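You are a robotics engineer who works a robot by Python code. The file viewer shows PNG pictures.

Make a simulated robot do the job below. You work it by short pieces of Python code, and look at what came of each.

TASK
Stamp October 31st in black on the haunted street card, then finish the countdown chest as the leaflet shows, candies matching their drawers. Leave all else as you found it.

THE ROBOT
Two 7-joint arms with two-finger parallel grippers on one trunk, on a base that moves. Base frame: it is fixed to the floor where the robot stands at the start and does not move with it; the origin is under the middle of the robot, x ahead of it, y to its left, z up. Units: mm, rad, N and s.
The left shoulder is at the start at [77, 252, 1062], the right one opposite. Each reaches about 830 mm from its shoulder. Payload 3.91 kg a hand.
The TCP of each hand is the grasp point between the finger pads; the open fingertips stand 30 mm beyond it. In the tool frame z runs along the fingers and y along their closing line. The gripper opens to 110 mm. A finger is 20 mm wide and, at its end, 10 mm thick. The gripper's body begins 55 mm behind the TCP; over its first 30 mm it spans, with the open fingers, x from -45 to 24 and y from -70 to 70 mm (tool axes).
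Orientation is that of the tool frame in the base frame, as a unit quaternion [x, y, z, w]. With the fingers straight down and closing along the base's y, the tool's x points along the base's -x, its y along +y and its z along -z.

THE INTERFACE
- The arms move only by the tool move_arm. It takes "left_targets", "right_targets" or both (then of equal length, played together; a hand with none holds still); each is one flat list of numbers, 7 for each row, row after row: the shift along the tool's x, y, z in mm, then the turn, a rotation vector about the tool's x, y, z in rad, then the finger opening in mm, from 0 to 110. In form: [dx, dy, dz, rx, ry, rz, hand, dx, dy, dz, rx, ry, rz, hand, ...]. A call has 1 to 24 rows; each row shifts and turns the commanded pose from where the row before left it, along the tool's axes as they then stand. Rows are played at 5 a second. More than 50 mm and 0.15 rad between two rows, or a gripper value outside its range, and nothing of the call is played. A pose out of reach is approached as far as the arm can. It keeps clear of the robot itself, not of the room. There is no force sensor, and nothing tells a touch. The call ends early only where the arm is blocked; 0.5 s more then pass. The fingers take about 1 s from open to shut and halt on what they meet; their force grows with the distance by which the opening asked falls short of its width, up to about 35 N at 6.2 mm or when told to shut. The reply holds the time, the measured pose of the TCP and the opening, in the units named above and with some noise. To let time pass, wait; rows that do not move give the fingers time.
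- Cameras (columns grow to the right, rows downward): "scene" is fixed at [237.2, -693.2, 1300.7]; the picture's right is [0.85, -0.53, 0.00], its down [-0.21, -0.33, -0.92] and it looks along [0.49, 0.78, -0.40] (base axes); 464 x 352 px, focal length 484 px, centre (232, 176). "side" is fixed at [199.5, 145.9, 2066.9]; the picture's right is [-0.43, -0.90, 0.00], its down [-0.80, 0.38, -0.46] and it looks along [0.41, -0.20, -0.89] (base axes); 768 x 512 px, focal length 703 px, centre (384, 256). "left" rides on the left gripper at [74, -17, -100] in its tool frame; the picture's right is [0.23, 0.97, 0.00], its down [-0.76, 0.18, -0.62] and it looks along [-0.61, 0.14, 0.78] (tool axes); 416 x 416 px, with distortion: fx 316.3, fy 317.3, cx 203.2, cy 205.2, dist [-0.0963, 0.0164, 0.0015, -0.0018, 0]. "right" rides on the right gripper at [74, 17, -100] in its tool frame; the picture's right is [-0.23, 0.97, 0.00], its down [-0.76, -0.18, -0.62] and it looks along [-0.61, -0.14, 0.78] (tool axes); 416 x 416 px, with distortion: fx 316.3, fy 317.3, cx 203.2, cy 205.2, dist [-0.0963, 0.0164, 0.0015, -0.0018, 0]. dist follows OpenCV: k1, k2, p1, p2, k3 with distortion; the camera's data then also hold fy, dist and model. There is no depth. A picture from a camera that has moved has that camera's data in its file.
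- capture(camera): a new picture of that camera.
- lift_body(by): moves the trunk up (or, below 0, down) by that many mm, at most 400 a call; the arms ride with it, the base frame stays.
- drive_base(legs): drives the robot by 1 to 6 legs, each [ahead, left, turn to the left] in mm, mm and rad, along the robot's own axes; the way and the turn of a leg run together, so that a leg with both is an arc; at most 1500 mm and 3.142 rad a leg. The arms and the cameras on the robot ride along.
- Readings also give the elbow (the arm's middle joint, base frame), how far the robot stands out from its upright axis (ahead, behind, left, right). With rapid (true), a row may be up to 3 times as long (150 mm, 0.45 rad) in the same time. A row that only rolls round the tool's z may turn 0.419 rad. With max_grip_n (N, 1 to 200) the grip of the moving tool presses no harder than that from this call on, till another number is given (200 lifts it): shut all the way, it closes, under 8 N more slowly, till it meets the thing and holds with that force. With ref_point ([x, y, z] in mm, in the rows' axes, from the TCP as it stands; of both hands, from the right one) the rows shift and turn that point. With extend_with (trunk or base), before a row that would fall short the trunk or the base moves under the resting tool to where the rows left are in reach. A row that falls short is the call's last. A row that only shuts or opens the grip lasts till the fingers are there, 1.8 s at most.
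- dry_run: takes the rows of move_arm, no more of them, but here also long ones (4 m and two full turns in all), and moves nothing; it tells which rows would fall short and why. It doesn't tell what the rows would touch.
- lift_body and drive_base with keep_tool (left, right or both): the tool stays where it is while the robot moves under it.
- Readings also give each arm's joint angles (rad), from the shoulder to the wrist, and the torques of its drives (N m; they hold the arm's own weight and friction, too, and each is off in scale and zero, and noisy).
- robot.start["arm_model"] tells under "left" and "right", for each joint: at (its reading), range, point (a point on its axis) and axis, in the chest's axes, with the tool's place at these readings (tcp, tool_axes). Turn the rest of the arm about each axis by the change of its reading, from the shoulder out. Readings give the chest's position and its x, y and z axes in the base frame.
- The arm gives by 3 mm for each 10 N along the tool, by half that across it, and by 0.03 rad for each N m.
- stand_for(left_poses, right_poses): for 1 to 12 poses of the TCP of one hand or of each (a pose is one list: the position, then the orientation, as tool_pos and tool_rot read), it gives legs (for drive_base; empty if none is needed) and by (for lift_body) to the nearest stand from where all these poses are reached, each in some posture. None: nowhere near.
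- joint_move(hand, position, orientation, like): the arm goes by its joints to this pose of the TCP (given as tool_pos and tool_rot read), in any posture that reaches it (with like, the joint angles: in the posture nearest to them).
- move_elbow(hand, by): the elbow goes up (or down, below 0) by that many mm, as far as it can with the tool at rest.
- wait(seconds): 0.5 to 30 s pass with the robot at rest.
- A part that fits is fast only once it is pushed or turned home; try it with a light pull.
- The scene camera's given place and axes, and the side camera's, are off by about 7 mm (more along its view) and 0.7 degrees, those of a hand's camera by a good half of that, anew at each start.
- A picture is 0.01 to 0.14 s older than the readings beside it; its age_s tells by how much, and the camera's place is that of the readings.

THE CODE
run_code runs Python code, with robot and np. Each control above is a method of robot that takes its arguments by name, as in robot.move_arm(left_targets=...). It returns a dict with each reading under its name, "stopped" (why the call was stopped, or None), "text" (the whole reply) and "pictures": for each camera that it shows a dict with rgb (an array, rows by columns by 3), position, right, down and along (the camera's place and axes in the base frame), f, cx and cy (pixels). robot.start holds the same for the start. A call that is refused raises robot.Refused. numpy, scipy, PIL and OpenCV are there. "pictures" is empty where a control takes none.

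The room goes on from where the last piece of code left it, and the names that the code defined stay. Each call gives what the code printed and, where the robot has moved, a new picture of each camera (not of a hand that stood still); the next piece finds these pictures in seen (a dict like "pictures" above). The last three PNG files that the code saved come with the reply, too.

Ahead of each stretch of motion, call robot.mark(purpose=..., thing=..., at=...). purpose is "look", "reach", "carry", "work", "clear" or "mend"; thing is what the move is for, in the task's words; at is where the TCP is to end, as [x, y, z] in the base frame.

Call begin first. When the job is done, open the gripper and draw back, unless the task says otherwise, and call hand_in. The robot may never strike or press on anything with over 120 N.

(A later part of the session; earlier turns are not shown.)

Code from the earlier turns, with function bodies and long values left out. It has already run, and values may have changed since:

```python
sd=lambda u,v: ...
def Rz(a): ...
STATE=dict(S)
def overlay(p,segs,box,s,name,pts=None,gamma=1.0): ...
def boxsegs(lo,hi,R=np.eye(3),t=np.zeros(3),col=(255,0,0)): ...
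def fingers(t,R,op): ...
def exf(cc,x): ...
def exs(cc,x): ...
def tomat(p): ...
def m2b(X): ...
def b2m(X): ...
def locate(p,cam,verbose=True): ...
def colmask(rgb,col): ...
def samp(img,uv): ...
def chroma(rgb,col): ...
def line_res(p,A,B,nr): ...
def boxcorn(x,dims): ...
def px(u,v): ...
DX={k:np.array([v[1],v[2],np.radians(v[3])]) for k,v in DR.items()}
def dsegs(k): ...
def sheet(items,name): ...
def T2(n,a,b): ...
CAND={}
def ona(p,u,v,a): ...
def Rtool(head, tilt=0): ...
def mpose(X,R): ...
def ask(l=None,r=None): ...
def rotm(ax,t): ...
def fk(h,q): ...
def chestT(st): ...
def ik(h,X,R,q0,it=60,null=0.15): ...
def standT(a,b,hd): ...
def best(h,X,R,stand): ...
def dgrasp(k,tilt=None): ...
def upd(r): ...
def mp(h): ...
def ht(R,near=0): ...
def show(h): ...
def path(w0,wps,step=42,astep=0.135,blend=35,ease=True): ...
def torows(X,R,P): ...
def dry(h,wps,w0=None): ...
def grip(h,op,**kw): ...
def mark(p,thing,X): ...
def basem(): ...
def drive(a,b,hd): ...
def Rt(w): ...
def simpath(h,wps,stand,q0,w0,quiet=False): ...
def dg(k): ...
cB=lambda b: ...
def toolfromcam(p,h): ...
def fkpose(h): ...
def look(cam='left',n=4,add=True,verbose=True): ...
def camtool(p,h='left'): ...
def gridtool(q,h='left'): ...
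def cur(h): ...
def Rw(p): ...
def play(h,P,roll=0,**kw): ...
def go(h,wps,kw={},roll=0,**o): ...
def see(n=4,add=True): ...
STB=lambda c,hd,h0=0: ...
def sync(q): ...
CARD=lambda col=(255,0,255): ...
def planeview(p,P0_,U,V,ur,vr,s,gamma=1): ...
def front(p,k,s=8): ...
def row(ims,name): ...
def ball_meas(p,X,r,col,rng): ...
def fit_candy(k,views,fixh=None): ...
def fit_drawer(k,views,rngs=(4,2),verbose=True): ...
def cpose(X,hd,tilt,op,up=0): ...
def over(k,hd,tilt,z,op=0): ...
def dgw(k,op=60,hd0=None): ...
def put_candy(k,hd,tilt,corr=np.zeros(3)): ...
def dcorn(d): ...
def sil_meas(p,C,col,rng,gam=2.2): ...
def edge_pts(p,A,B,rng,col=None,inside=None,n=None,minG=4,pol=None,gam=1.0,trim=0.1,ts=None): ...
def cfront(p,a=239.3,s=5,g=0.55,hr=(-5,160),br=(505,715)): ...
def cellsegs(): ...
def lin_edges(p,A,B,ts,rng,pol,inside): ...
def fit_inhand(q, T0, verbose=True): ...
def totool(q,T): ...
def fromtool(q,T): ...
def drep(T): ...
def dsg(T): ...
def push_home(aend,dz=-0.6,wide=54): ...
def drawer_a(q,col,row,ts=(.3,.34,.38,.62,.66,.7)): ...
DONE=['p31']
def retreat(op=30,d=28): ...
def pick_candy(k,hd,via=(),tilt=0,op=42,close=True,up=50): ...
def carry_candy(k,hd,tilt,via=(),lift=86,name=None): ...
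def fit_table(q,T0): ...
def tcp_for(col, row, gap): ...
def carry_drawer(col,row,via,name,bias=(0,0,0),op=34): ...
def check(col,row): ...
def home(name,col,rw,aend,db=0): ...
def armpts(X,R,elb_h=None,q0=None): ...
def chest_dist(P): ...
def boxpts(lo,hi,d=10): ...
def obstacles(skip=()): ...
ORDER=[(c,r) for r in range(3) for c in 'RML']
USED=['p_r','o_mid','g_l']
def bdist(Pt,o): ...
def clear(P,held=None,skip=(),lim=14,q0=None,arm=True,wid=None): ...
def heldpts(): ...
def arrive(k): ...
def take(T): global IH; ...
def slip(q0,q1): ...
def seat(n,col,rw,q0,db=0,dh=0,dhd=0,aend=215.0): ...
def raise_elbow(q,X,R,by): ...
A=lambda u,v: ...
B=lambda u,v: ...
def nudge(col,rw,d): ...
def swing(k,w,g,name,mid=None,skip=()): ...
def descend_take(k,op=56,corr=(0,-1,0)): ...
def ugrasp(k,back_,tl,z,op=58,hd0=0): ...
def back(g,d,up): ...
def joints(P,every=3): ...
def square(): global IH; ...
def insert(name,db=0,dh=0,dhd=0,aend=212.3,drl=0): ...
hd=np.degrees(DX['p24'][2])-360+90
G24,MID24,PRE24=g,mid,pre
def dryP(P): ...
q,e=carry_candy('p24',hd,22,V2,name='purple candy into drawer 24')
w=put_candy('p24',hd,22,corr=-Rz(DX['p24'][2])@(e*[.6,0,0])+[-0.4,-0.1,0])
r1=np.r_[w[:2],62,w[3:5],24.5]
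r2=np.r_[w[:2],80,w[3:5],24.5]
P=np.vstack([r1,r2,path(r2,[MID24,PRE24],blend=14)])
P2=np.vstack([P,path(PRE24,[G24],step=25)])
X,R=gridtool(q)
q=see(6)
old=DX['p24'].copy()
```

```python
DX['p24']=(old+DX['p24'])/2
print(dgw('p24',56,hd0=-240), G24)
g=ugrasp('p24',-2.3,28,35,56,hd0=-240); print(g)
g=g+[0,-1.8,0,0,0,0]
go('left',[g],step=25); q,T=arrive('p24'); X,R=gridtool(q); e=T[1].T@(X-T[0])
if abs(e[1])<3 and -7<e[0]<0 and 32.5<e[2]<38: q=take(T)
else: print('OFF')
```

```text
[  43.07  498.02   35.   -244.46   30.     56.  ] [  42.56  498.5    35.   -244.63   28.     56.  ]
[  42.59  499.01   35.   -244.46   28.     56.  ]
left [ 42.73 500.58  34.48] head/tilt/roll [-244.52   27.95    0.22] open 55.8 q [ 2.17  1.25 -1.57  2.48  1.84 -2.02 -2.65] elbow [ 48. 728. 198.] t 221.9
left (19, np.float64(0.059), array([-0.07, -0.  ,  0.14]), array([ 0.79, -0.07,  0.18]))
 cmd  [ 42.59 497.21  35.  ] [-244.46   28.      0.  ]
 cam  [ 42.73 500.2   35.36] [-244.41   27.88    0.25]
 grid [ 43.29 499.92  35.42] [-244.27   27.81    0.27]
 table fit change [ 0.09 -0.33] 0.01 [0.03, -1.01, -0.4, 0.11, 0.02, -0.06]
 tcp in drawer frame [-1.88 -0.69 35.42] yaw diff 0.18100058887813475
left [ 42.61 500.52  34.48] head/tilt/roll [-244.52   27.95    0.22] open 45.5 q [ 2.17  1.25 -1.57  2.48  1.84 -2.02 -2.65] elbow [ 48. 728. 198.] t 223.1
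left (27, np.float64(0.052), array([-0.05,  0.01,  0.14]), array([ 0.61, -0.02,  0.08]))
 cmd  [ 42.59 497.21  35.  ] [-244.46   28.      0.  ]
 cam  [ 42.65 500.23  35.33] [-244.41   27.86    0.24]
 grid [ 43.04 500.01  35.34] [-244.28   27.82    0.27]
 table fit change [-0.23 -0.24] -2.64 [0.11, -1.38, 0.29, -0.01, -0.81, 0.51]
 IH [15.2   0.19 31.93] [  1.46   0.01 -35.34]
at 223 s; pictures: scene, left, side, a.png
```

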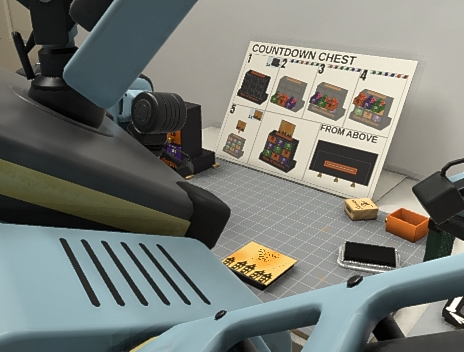

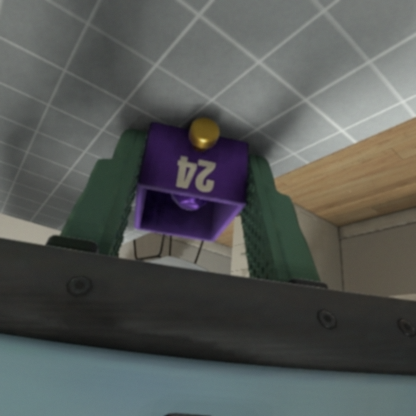

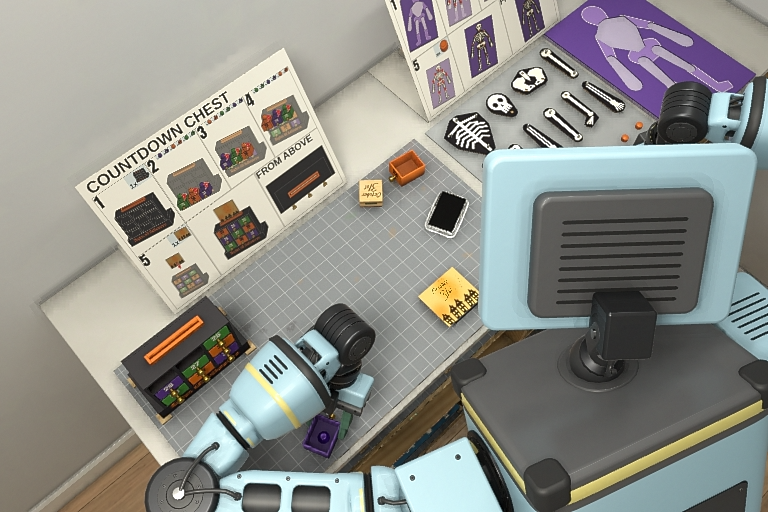

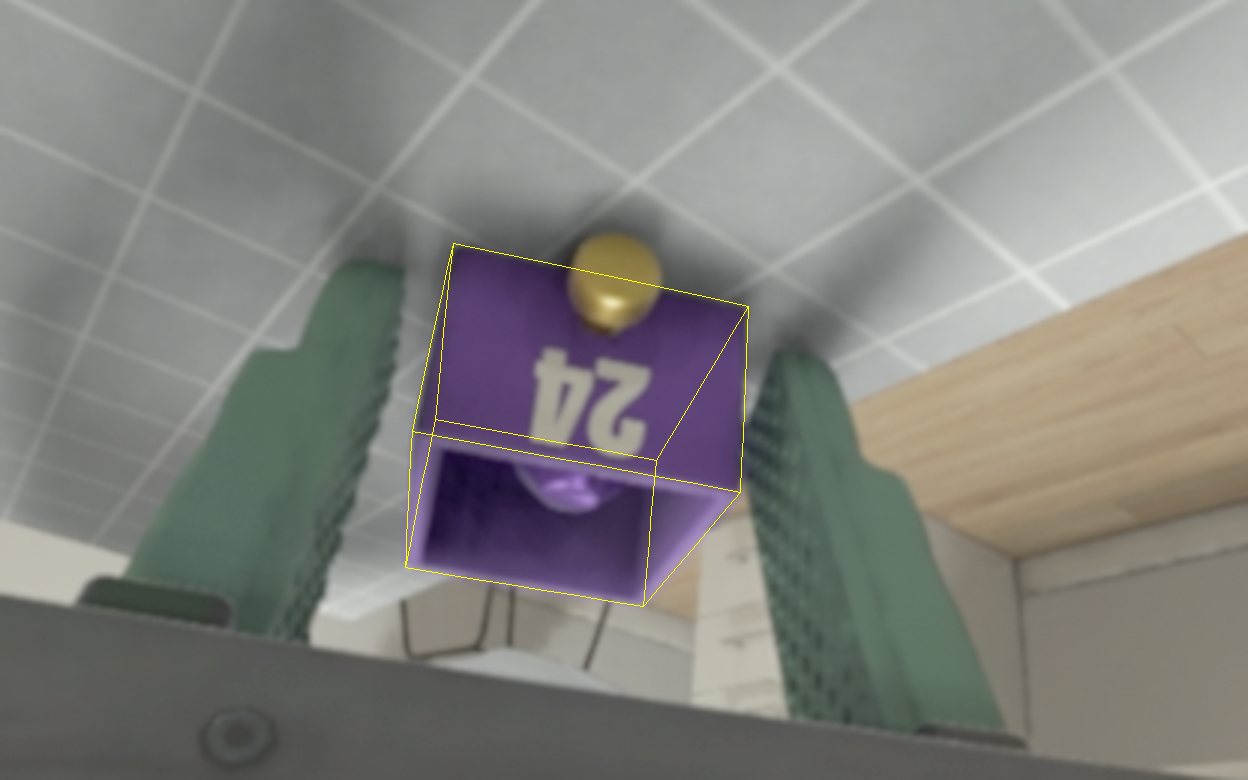

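```python
square(); c=cur('left')
V3=[np.r_[c[:5]+[8,-8,34,0,0],34],(98,455,105,-185,28,34),(98,520,148,-88,28,34),(145,600,155,-12,28,34)]
X,R=tcp_for('M',2,5); hd_,tl_,rl_=ht(R,0); print(X,hd_,tl_,rl_)
P=path(c,list(V3)+[(X[0]-16,X[1],X[2]+2,hd_,tl_,34),(X[0]-4,X[1],X[2],hd_,tl_,34)],blend=14)
qq=clear(P,held=heldpts(),skip=('p24','p24k'),wid=46,lim=22); joints(P)
print(len(P)); dryP(P[:24])
print(np.array([P[i] for i in range(0,len(P),3)]))
```

```text
[175.14 610.7  148.19] 0.0 27.821972067014798 0.0
34 rows; close: ['held-chest 8@33', 'cam-chest 17@11', 'held-g25K 20@31', 'held-mat 21@0'] ik err 4.4 margin 0.00 [ 2.54  1.8  -1.45  2.31  1.49 -1.69  0.8 ]
0 [  48.  492.   57. -244.   28.] [ 2.32  1.21 -1.65  2.45  1.92 -2.01 -2.63] err 4.4 joint 6
1 [  56.  486.   73. -238.   28.] [ 2.4   1.19 -1.68  2.39  2.   -2.01 -2.56] err 1.9 joint 6
2 [  62.  481.   77. -230.   28.] [ 2.41  1.19 -1.69  2.33  2.04 -2.   -2.48] err 0.0 joint 6
3 [  68.  477.   82. -223.   28.] [ 2.42  1.19 -1.69  2.28  2.07 -1.98 -2.39] err 0.0 joint 6
4 [  74.  472.   87. -215.   28.] [ 2.43  1.19 -1.69  2.23  2.11 -1.97 -2.29] err 0.0 joint 6
5 [  80.  468.   91. -208.   28.] [ 2.44  1.19 -1.69  2.19  2.14 -1.95 -2.2 ] err 0.0 joint 6
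34
24 rows: every row is in reach
[[  47.68  492.13   56.6  -244.45   28.     34.  ]
 [  67.85  476.76   82.11 -222.81   28.     34.  ]
 [  86.09  463.59   95.96 -199.93   28.     34.  ]
 [  98.    460.32  108.52 -177.06   28.     34.  ]
 [  98.    475.65  118.66 -154.18   28.     34.  ]
 [  98.    490.98  128.8  -131.31   28.     34.  ]
 [  98.    506.31  138.94 -108.43   28.     34.  ]
 [  99.52  522.57  148.22  -85.56   28.     34.  ]
 [ 113.66  546.65  150.33  -62.68   28.     34.  ]
 [ 127.8   570.73  152.44  -39.81   28.     34.  ]
 [ 141.95  594.81  154.55  -16.93   28.     34.  ]
 [ 171.14  610.7   148.19    0.     27.82   34.  ]]
at 223 s; pictures: scene, side
```

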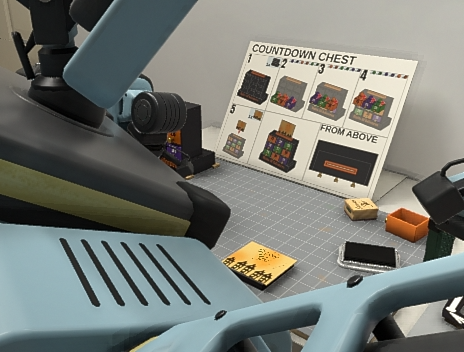

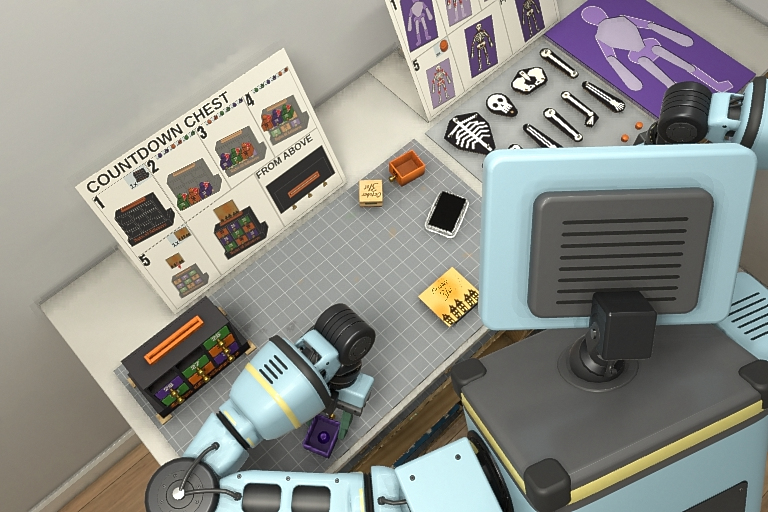

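```python
q,e=carry_drawer('M',2,V3,'drawer 24 to its cell',bias=(0,-1.3,0.6))
```

```text
left [175.21 611.38 147.98] head/tilt/roll [-0.1  27.57 -0.32] open 45.5 q [ 2.39  1.79 -1.32  2.29  1.5  -1.64  0.8 ] elbow [-113.  813.  185.] t 230.7
left (35, np.float64(0.035), array([ 0.09,  0.05, -0.03]), array([-0.62, -0.53,  0.09]))
 cmd  [175.14 609.4  148.79] [ 0.   27.82  0.  ]
 cam  [175.74 611.04 147.43] [ 0.02 27.61 -0.47]
 grid [175.08 610.55 147.44] [-0.01 27.56 -0.38]
 drawer front-bottom [176.38 610.71 112.1 ] back-bottom [232.58 610.7  111.84] ypr [-0.01  0.26 -0.38]
 in-hand change [ 0.78 -0.08 -0.33] [ 0.01 -0.16 -0.23] res [np.float64(0.02), np.float64(0.05), np.float64(-0.05), np.float64(0.14), np.float64(-0.06), np.float64(-0.16)]
 drawer front-bottom [177.16 610.63 111.76] back-bottom [233.36 610.4  111.66] ypr [-0.24  0.1  -0.37]
 back end off the cell [-4.83 -0.55 -1.1 ]
at 231 s; pictures: scene, left, side, a.png
```

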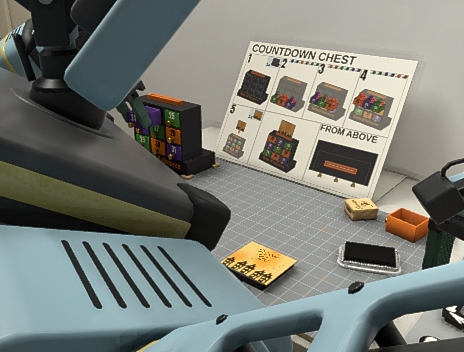

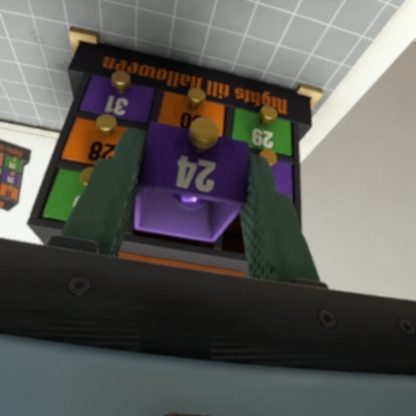

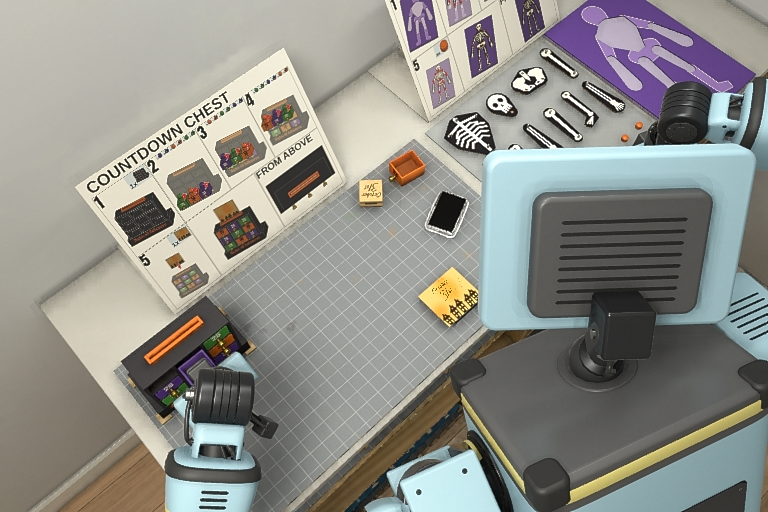

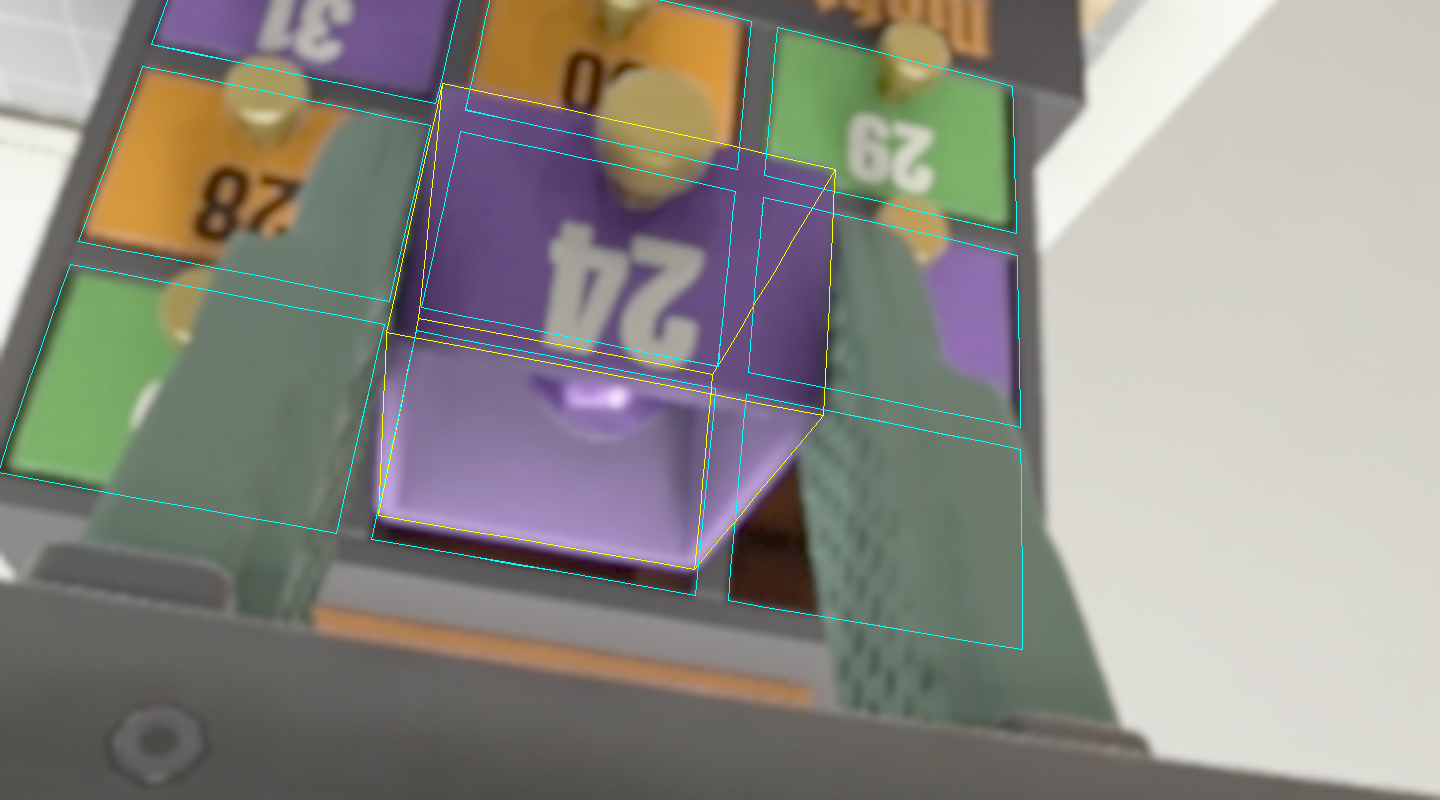

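```python
q=seat(24,'M',2,q,0.4,1.1,0.1,aend=215.0)
```

```text
left [212.79 610.98 148.48] head/tilt/roll [-0.21 27.58 -0.29] open 45.5 q [ 2.35  1.71 -1.33  2.17  1.47 -1.62  0.77] elbow [-87. 804. 191.] t 232.6
left (8, np.float64(0.016), array([0.12, 0.02, 0.11]), array([-0.65, -0.08,  0.39]))
 cmd  [212.3  609.8  149.89] [ 0.1  27.82  0.  ]
 cam  [212.74 610.04 148.64] [-0.16 27.5  -0.36]
 grid [212.05 610.29 149.01] [-0.05 27.48 -0.24]
 drawer front-bottom [213.29 610.54 113.67] back-bottom [269.49 610.49 113.33] ypr [-0.05  0.34 -0.24]
 dtorque [ 2.23 -0.08  1.39  0.29 -0.26  0.19 -0.02]
 slip px 0 0 0.99
left [214.48 613.38 149.78] head/tilt/roll [-0.32 27.34 -0.23] open 26.2 q [ 2.42  1.7  -1.4   2.16  1.46 -1.62  0.76] elbow [-85. 803. 194.] t 237.8
left None
 cmd  [215.   609.8  149.29] [ 0.1  27.82  0.  ]
 cam  [215.08 611.44 149.66] [-0.22 27.28 -0.24]
 grid [215.08 611.44 149.66] [-0.22 27.28 -0.24]
 dtorque [-0.6  -0.35 -0.62 -0.44 -0.04  0.08 -0.03]
at 238 s; pictures: scene, left, side, a.png
```

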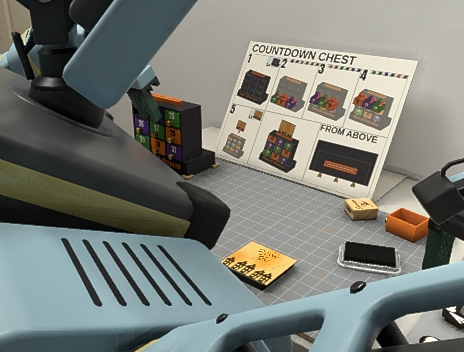

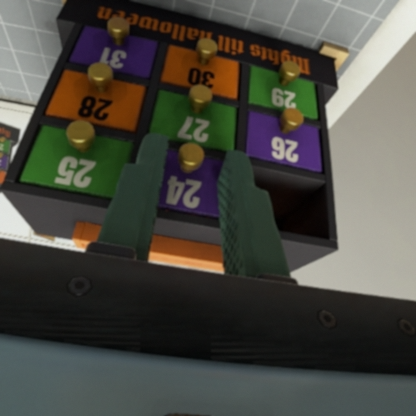

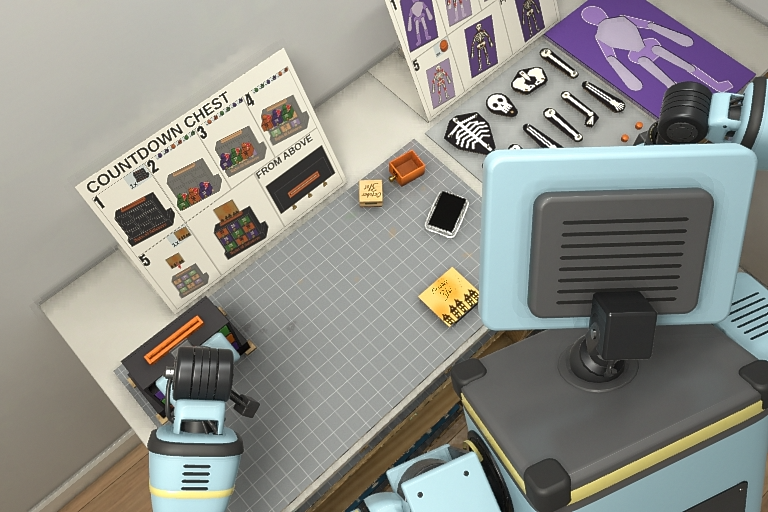

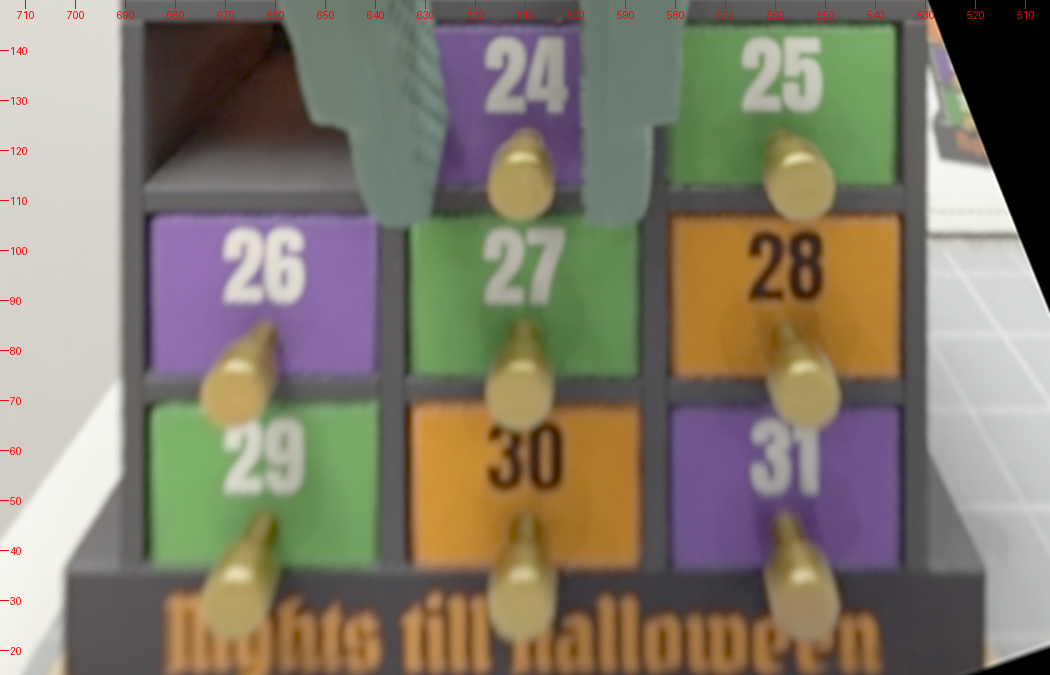

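```python
DONE.append('p24'); print(ORDER)
hd=np.degrees(DX['oF'][2])+90; print(hd)
V1=[retreat(36),(172,500,150,-8,24,40),(125,130,110,-25,12,42)]
PH,PT=-28,10
w=cpose(CAND['o_r'],PH,PT,42,0.5); u=w.copy(); u[2]+=50; m=w.copy(); m[2]+=6
P=np.vstack([path(cur('left'),V1+[u,m],blend=22),w]); q1=clear(P,skip=('o_r',)); joints(P); dryP(P)
w0=np.r_[w[:5],8]
W=[np.r_[w[:2],86,w[3:5],8],over('oF',hd,22,62,8),over('oF',hd,22,46,8)]
P2=path(w0,W,blend=20); q2=clear(P2,skip=('o_r',),q0=q1,wid=20)
wp=over('oF',hd,22,19.5,24.5); g=dgw('oF',56,hd0=-90); pre=back(g,10,38); print(wp,g,pre)
mid=(wp+pre)/2; mid[2]=84; mid[4]=20; mid[5]=26
r1=np.r_[wp[:2],62,wp[3:5],24.5]; r2=np.r_[wp[:2],80,wp[3:5],24.5]
P3=np.vstack([r1,r2,path(r2,[mid,pre],blend=14),path(pre,[g],step=25)]); q3=clear(P3[1:],q0=q2,lim=30)
dry('left',V1+[u,w]+W+[wp,r2,mid,pre,g])
print(mp('right')[0])
```

```text
[('R', 0), ('M', 0), ('L', 0), ('R', 1), ('M', 1), ('L', 1), ('R', 2), ('M', 2), ('L', 2)]
-9.23445065204622
18 rows; close: ['fing-mat 4@17', 'fing-p24K 10@0'] ik err 0.0 margin 0.16 [ 2.22 -0.02 -1.59  1.43  1.49 -1.52  1.3 ]
18 rows: every row is in reach
8 rows; close: ['fing-oF 5@7'] ik err 0.0 margin 0.38 [ 2.26  0.05 -1.63  1.03  1.36 -1.44  1.17]
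[308.07  61.62  41.75  -9.23  22.    24.5 ] [322.    91.27  35.   -99.23  30.    56.  ] [323.6  101.14  73.   -99.23  30.    56.  ]
17 rows; close: ['fing-mat 4@16', 'fing-oF 5@15', 'fing-oFk 21@16', 'fing-stamp 28@16'] ik err 0.0 margin 0.45 [ 2.05  0.26 -1.36  0.96  1.75 -1.28 -0.75]
13 rows: every row is in reach
[ -50.21 -139.98  170.08]
at 238 s; pictures: scene, side
```

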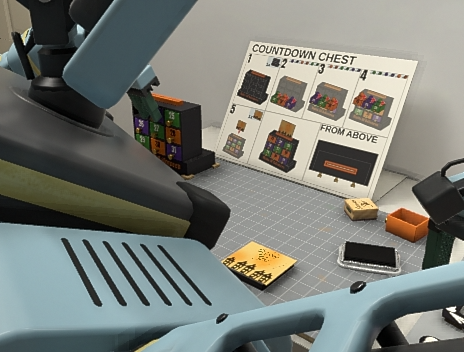

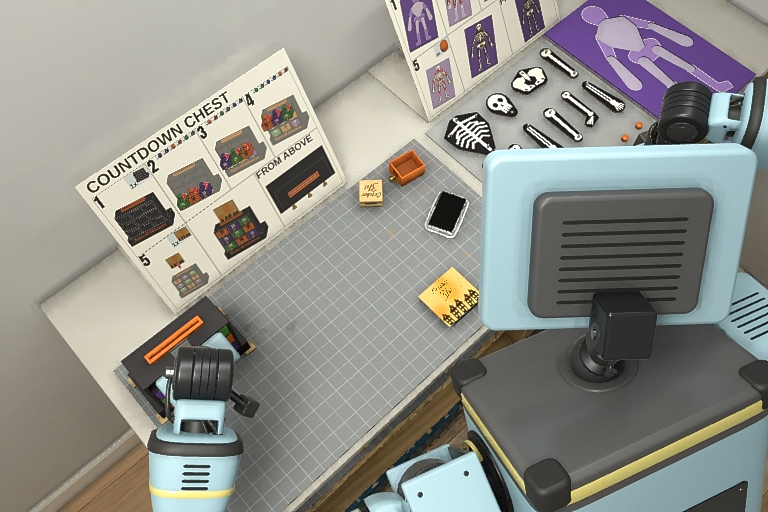

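```python
q=pick_candy('o_r',PH,V1,PT)
```

```text
left [112.26  20.33  35.08] head/tilt/roll [-27.79  10.13   0.12] open 41.3 q [ 2.22 -0.02 -1.59  1.45  1.49 -1.52  1.32] elbow [123. 342. 223.] t 241.8
left (32, np.float64(0.088), array([-0.04,  0.05,  0.09]), array([-1.  , -0.03,  1.22]))
 cmd  [114.27  16.49  35.11] [-28.  10.   0.]
 cam  [112.96  18.79  34.67] [-27.94  10.11   0.13]
 grid [111.93  18.85  35.83] [-27.85  10.08   0.08]
o_r [117.99  14.19  10.    10.03] [15]
 candy in tool [-2.89 -1.32 26.75]
left [112.1   20.49  34.88] head/tilt/roll [-28.4    9.94  -0.3 ] open 20.2 q [ 2.22 -0.01 -1.59  1.46  1.49 -1.51  1.31] elbow [125. 342. 223.] t 243.9
at 244 s; pictures: scene, left, side
```

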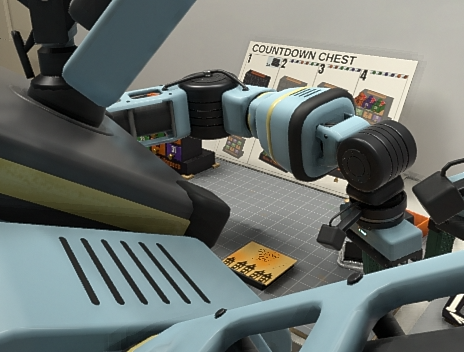

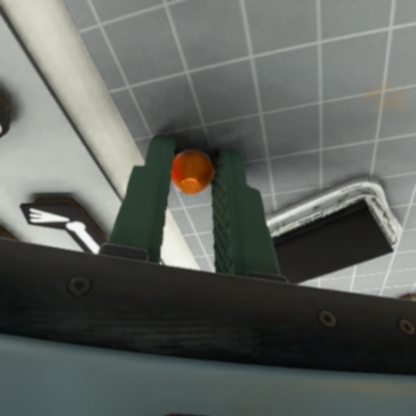

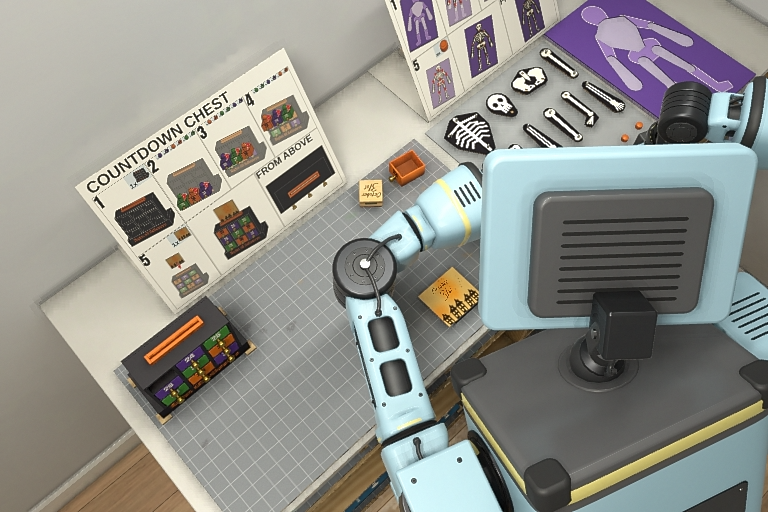

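```python
USED.append('o_r')
q,e=carry_candy('oF',hd,22,(),name='orange candy into drawer 23')
```

```text
left [306.57  68.07  68.98] head/tilt/roll [-9.46 21.93 -0.47] open 20.2 q [ 2.27  0.08 -1.64  1.08  1.37 -1.43  1.19] elbow [134. 371. 234.] t 246.0
left (16, np.float64(0.031), array([0.07, 0.16, 0.03]), array([-1.05, -0.49,  0.57]))
 cmd  [308.07  61.62  68.25] [-9.23 22.    0.  ]
 cam  [307.79  66.34  68.71] [-9.37 21.92 -0.42]
 grid [306.56  65.99  68.97] [-9.33 21.75 -0.38]
oF [317.93  59.95] -99.4 moved [ 0.99 -0.23] -0.1 41 0.1
 candy off the middle [-3.91 -2.29  0.68]
at 246 s; pictures: scene, left, side, a.png
```

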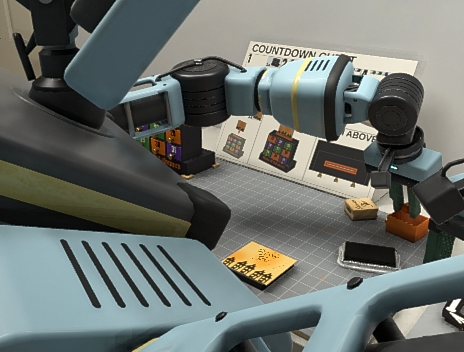

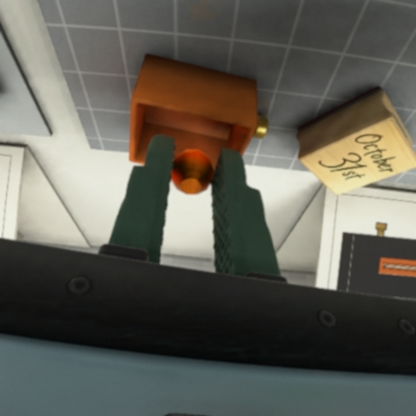

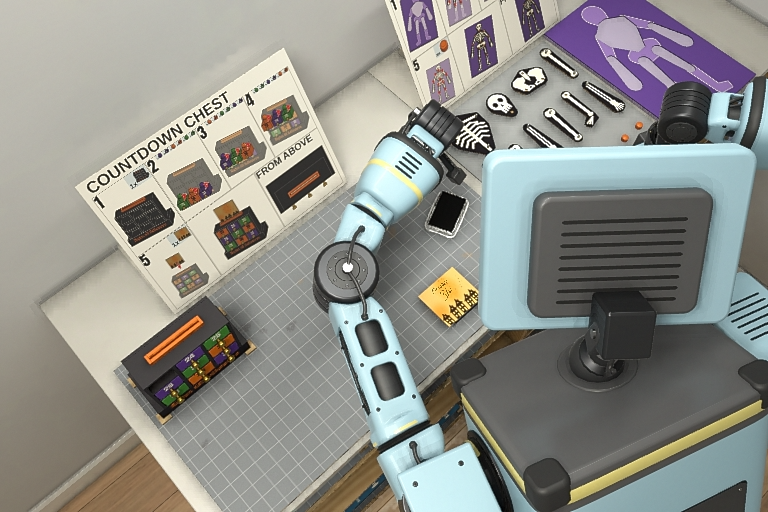

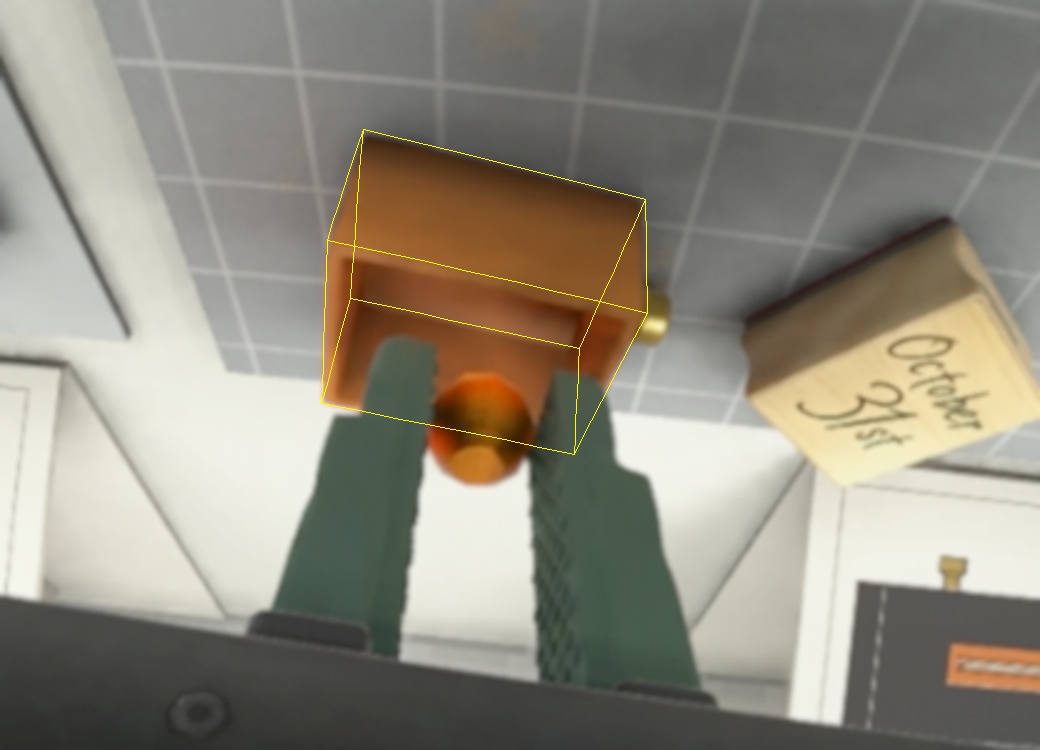

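```python
corr=np.array([0.8,-2.8,0.8]); w=over('oF',hd,22,19.5); w[:3]+=corr; w[5]=8; c=cur('left')
r0=c+(w-c)*0.2; r0[:2]=w[:2]; r1=c+(w-c)*0.6; r1[:2]=w[:2]
play('left',np.array([r0,r1,c+(w-c)*0.9,w])); show('left')
q=see(6); X,R=gridtool(q); old=DX['oF'].copy(); fit_drawer('oF',[q],rngs=(5,3,2)); print(old,DX['oF'])
e=Rz(DX['oF'][2]).T@(X+28*R[:,2]-np.r_[DX['oF'][:2],0]); print('tips in drawer frame',e)
overlay(q,dsegs('oF'),(60,40,360,300),3.5,'a.png',gamma=0.7)
DX['oF'][2]=old[2]
if abs(e[0])<2.6:
    mark('clear','candy',w+[0,0,35,0,0,0]); grip('left',24.5); print('released')
```

```text
left [306.79  61.72  42.58] head/tilt/roll [-9.46 21.93 -0.47] open 20.2 q [ 2.23  0.06 -1.65  1.05  1.34 -1.4   1.2 ] elbow [134. 364. 223.] t 247.2
left (15, np.float64(0.042), array([-0.01,  0.  ,  0.1 ]), array([ 0.44, -0.21,  1.44]))
 cmd  [308.87  58.82  42.55] [-9.23 22.    0.  ]
 cam  [306.25  59.49  41.97] [-9.43 21.88 -0.32]
 grid [306.7   59.44  43.4 ] [-9.33 21.88 -0.33]
oF [317.49  59.57] -100.8 moved [ 0.55 -0.61] -1.5 38 0.14
[316.94  60.18  -1.73] [317.49  59.57  -1.76]
tips in drawer frame [ 2.03 -0.15 17.42]
left [306.91  61.78  42.48] head/tilt/roll [-9.46 21.93 -0.47] open 25.2 q [ 2.23  0.06 -1.65  1.06  1.34 -1.4   1.2 ] elbow [134. 364. 223.] t 247.7
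released
at 248 s; pictures: scene, left, side, a.png
```

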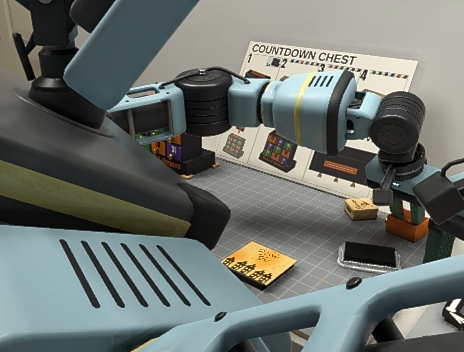

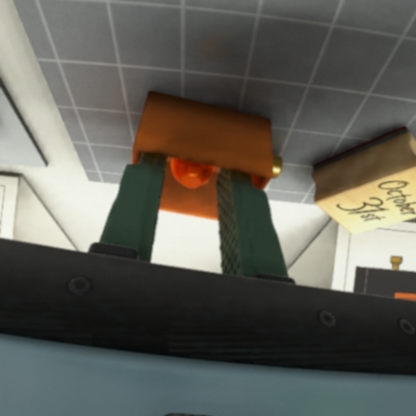

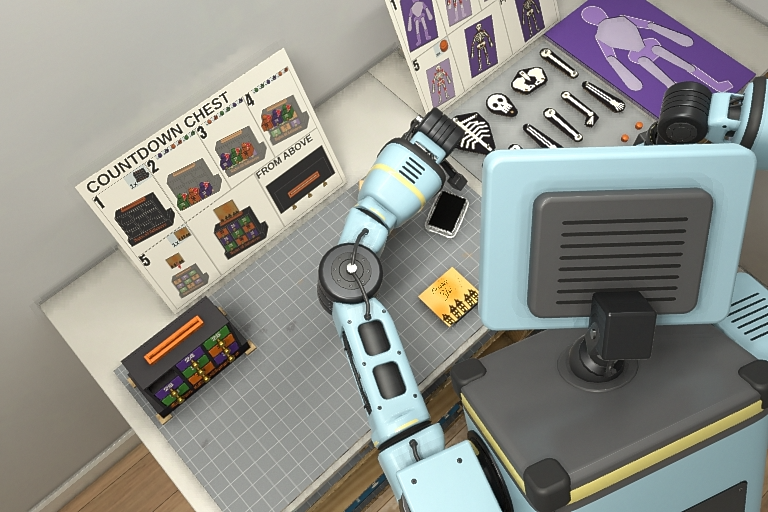

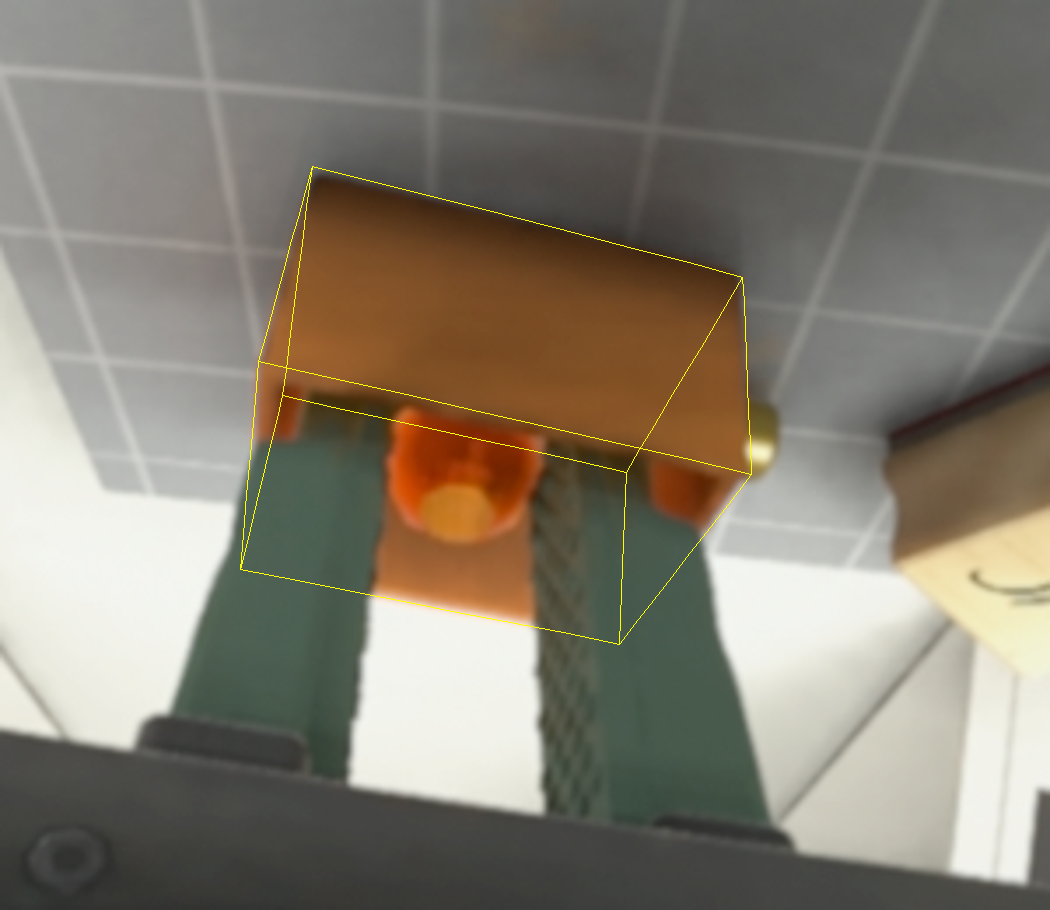

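```python
w=w+[0,0.6,0,0,0,0]; g=dgw('oF',56,hd0=-90)
q,ok=swing('oF',w,g,'drawer 23'); print(ok)
```

```text
left [322.37 104.31  73.08] head/tilt/roll [-99.53  30.06  -0.08] open 56.0 q [ 2.12  0.29 -1.35  1.    1.78 -1.34 -0.72] elbow [157. 443. 190.] t 251.4
left (16, np.float64(0.026), array([0.14, 0.03, 0.19]), array([-0.19,  0.87,  0.51]))
 cmd  [324.15 100.53  73.  ] [-99.23  30.     0.  ]
 cam  [321.36 101.65  73.67] [-99.55  30.1   -0.04]
 grid [321.54 102.62  73.9 ] [-99.36  29.97  -0.1 ]
oF [317.23  60.04] -99.0 moved [-0.26  0.48] 0.2 75 0.25
True
at 251 s; pictures: scene, left, side, b.png
```

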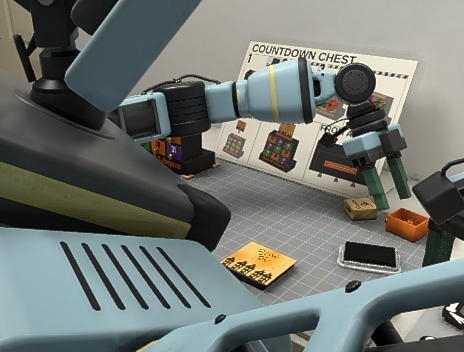

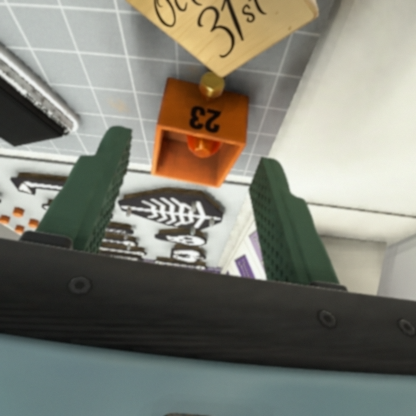

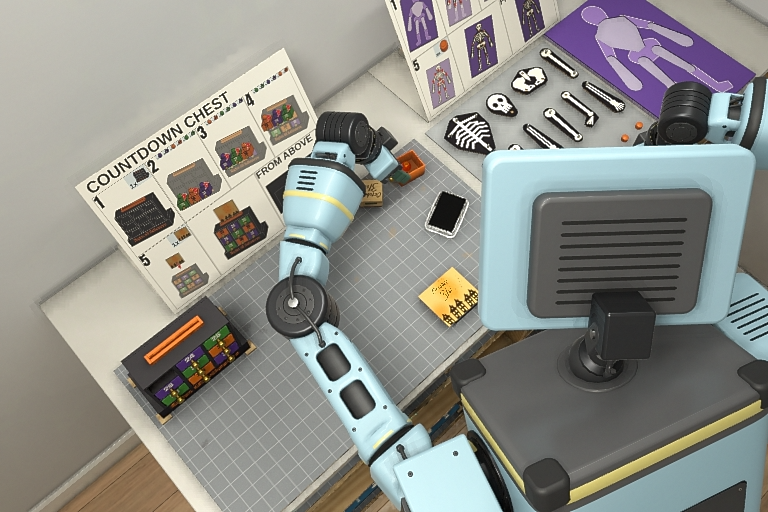

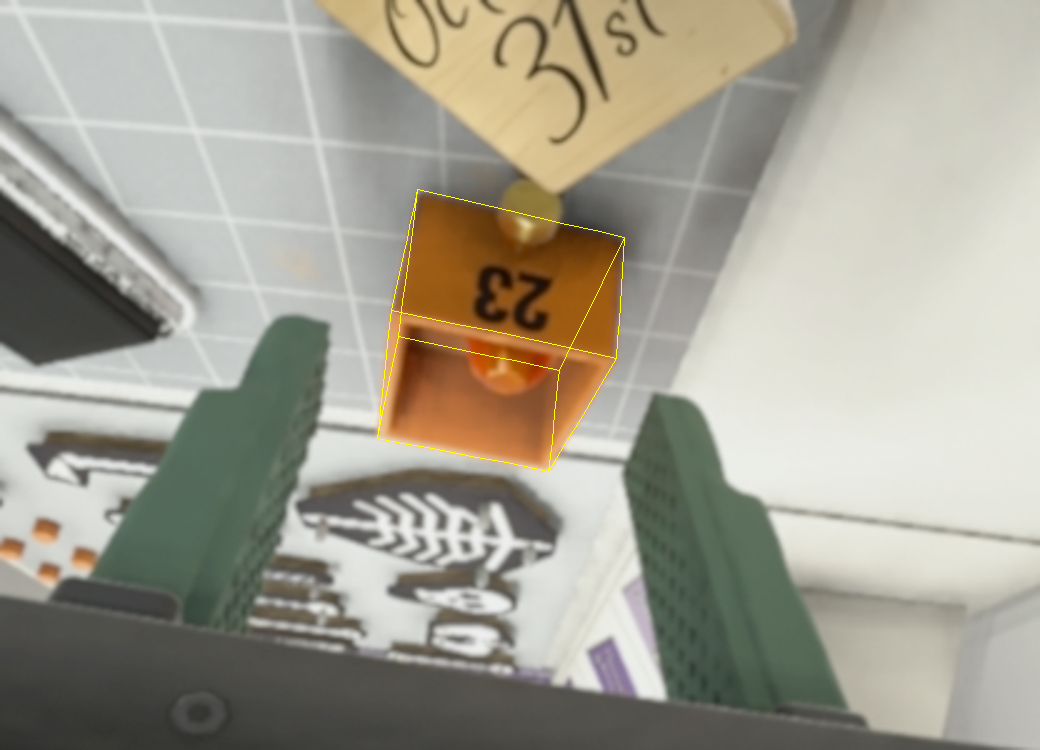

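```python
q=descend_take('oF',56,corr=(1.8,-1.0,0))
square(); c=cur('left')
V3=[np.r_[c[:5]+[-2,0,50,0,0],34],(255,190,120,-72,30,34),(165,420,150,-25,30,34),(150,640,153,-3,30,34)]
X,R=tcp_for('L',2,5); hd_,tl_,rl_=ht(R,0); print(X,hd_,tl_,rl_)
P=path(c,list(V3)+[(X[0]-16,X[1],X[2]+2,hd_,tl_,34),(X[0]-4,X[1],X[2],hd_,tl_,34)],blend=14)
qq=clear(P,held=heldpts(),skip=('oF','oFk'),wid=46,lim=28); joints(P)
print(len(P)); dryP(P[:24])
```

```text
left [320.9   91.88  36.18] head/tilt/roll [-99.44  30.08  -0.1 ] open 56.0 q [ 2.06  0.27 -1.35  0.97  1.75 -1.29 -0.74] elbow [154. 429. 169.] t 252.3
left None
 cmd  [324.15  89.91  35.  ] [-99.12  30.     0.  ]
 cam  [322.68  91.56  37.08] [-99.37  30.16  -0.03]
 grid [322.68  91.56  37.08] [-99.37  30.16  -0.03]
 table fit change [-0.2   0.93] -0.31 [-0.07, 0.01, -0.09, -0.0, 0.01, 0.01]
 tcp in drawer frame [-3.89 -0.73 37.08] yaw diff 0.05869984248414539
left [320.84  91.69  36.28] head/tilt/roll [-99.44  30.08  -0.1 ] open 45.5 q [ 2.06  0.27 -1.35  0.97  1.75 -1.29 -0.74] elbow [154. 429. 169.] t 253.8
left (10, np.float64(0.07), array([ 0.47,  0.33, -0.19]), array([0.39, 0.18, 1.66]))
 cmd  [324.15  89.91  35.  ] [-99.12  30.     0.  ]
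 cam  [322.62  91.36  37.1 ] [-99.37  30.17  -0.02]
 grid [322.36  91.95  37.85] [-99.56  29.76  -0.42]
 table fit change [ 0.78 -0.97] 1.52 [0.02, -0.02, 0.21, -0.61, -0.5, 0.09]
 IH [14.44  0.63 35.34] [  5.    -0.72 -37.85]
[171.6 663.1 150.7] 0.0 29.758519477538247 0.0
18 rows; close: ['held-g25K 6@14', 'held-p24K 8@15', 'held-chest 8@17', 'held-mat 20@0', 'held-p26K 24@17', 'held-oMK 26@14', 'fing-mat 27@0', 'held-g27K 28@15'] ik err 0.0 margin 0.08 [ 2.41  1.93 -1.32  2.25  1.5  -1.61  0.62]
12 [160. 491. 151. -18.  30.] [ 2.4   1.56 -1.32  2.44  1.56 -1.58  0.9 ] err 0.0 joint 4
18
18 rows: every row is in reach
at 254 s; pictures: scene, left, side, a.png
```

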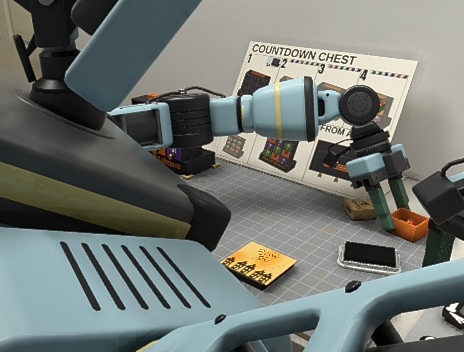

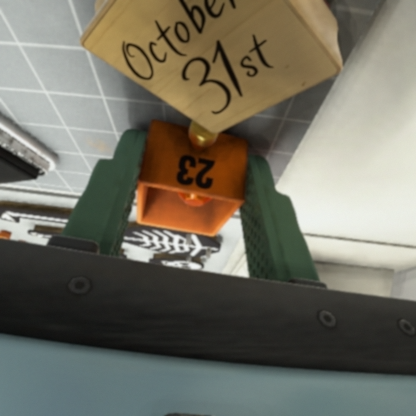

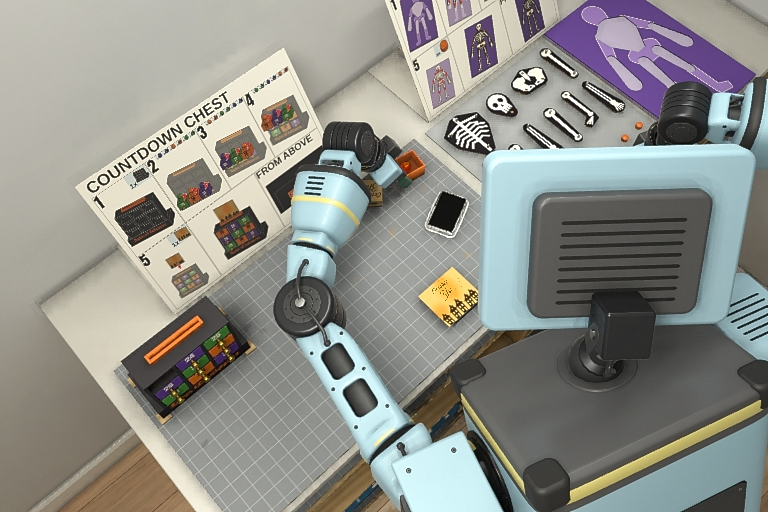

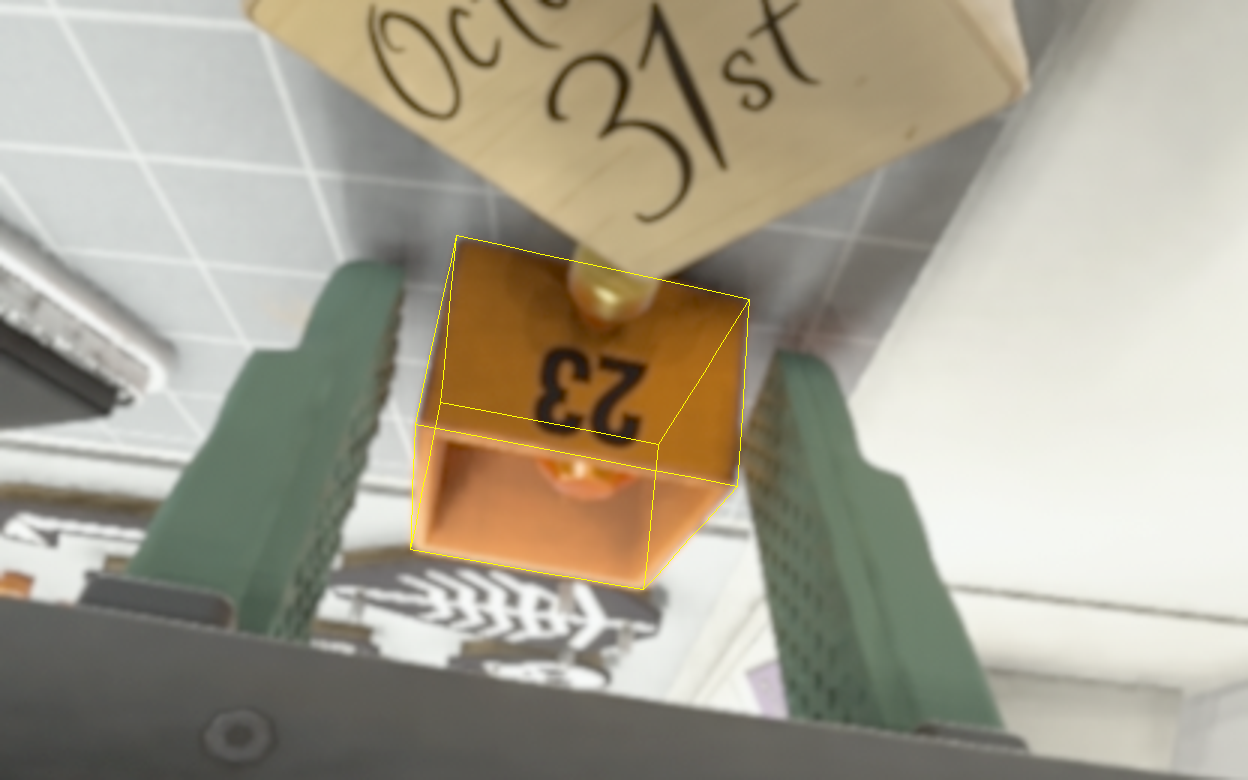

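```python
Rt=Rtool(0,30.05); IH=(Rt.T@np.array([4.3,0.4,-37.3]),Rt.T)
V3=[np.r_[c[:5]+[-2,0,52,0,0],34],(255,190,130,-72,30,34),(165,430,182,-22,30,34),(154,600,180,-3,30,34),(150,655,160,0,30,34)]
X,R=tcp_for('L',2,5); hd_,tl_,rl_=ht(R,0); print(X,hd_,tl_,rl_)
P=path(c,list(V3)+[(X[0]-16,X[1],X[2]+2,hd_,tl_,34),(X[0]-4,X[1],X[2],hd_,tl_,34)],blend=14)
qq=clear(P,held=heldpts(),skip=('oF','oFk'),wid=46,lim=28); joints(P)
print(len(P)); dryP(P[:24]); print(P[-7:])
```

```text
[172.3  663.1  150.15] 0.0 30.05 0.0
19 rows; close: ['held-chest 8@18', 'held-p24K 12@16', 'held-g25K 17@14', 'held-mat 20@0', 'held-p26K 24@18', 'fing-mat 26@0'] ik err 0.0 margin 0.13 [ 2.46  1.93 -1.36  2.25  1.49 -1.62  0.62]
19
19 rows: every row is in reach
[[162.74 464.95 181.59 -18.09  30.    34.  ]
 [160.16 504.75 181.12 -13.65  30.    34.  ]
 [157.59 544.56 180.65  -9.2   30.    34.  ]
 [155.01 584.36 180.18  -4.75  30.    34.  ]
 [152.33 622.95 171.65  -1.75  30.    34.  ]
 [153.05 658.91 156.21  -0.    30.02  34.  ]
 [168.3  663.1  150.15   0.    30.05  34.  ]]
at 254 s; pictures: scene, side
```

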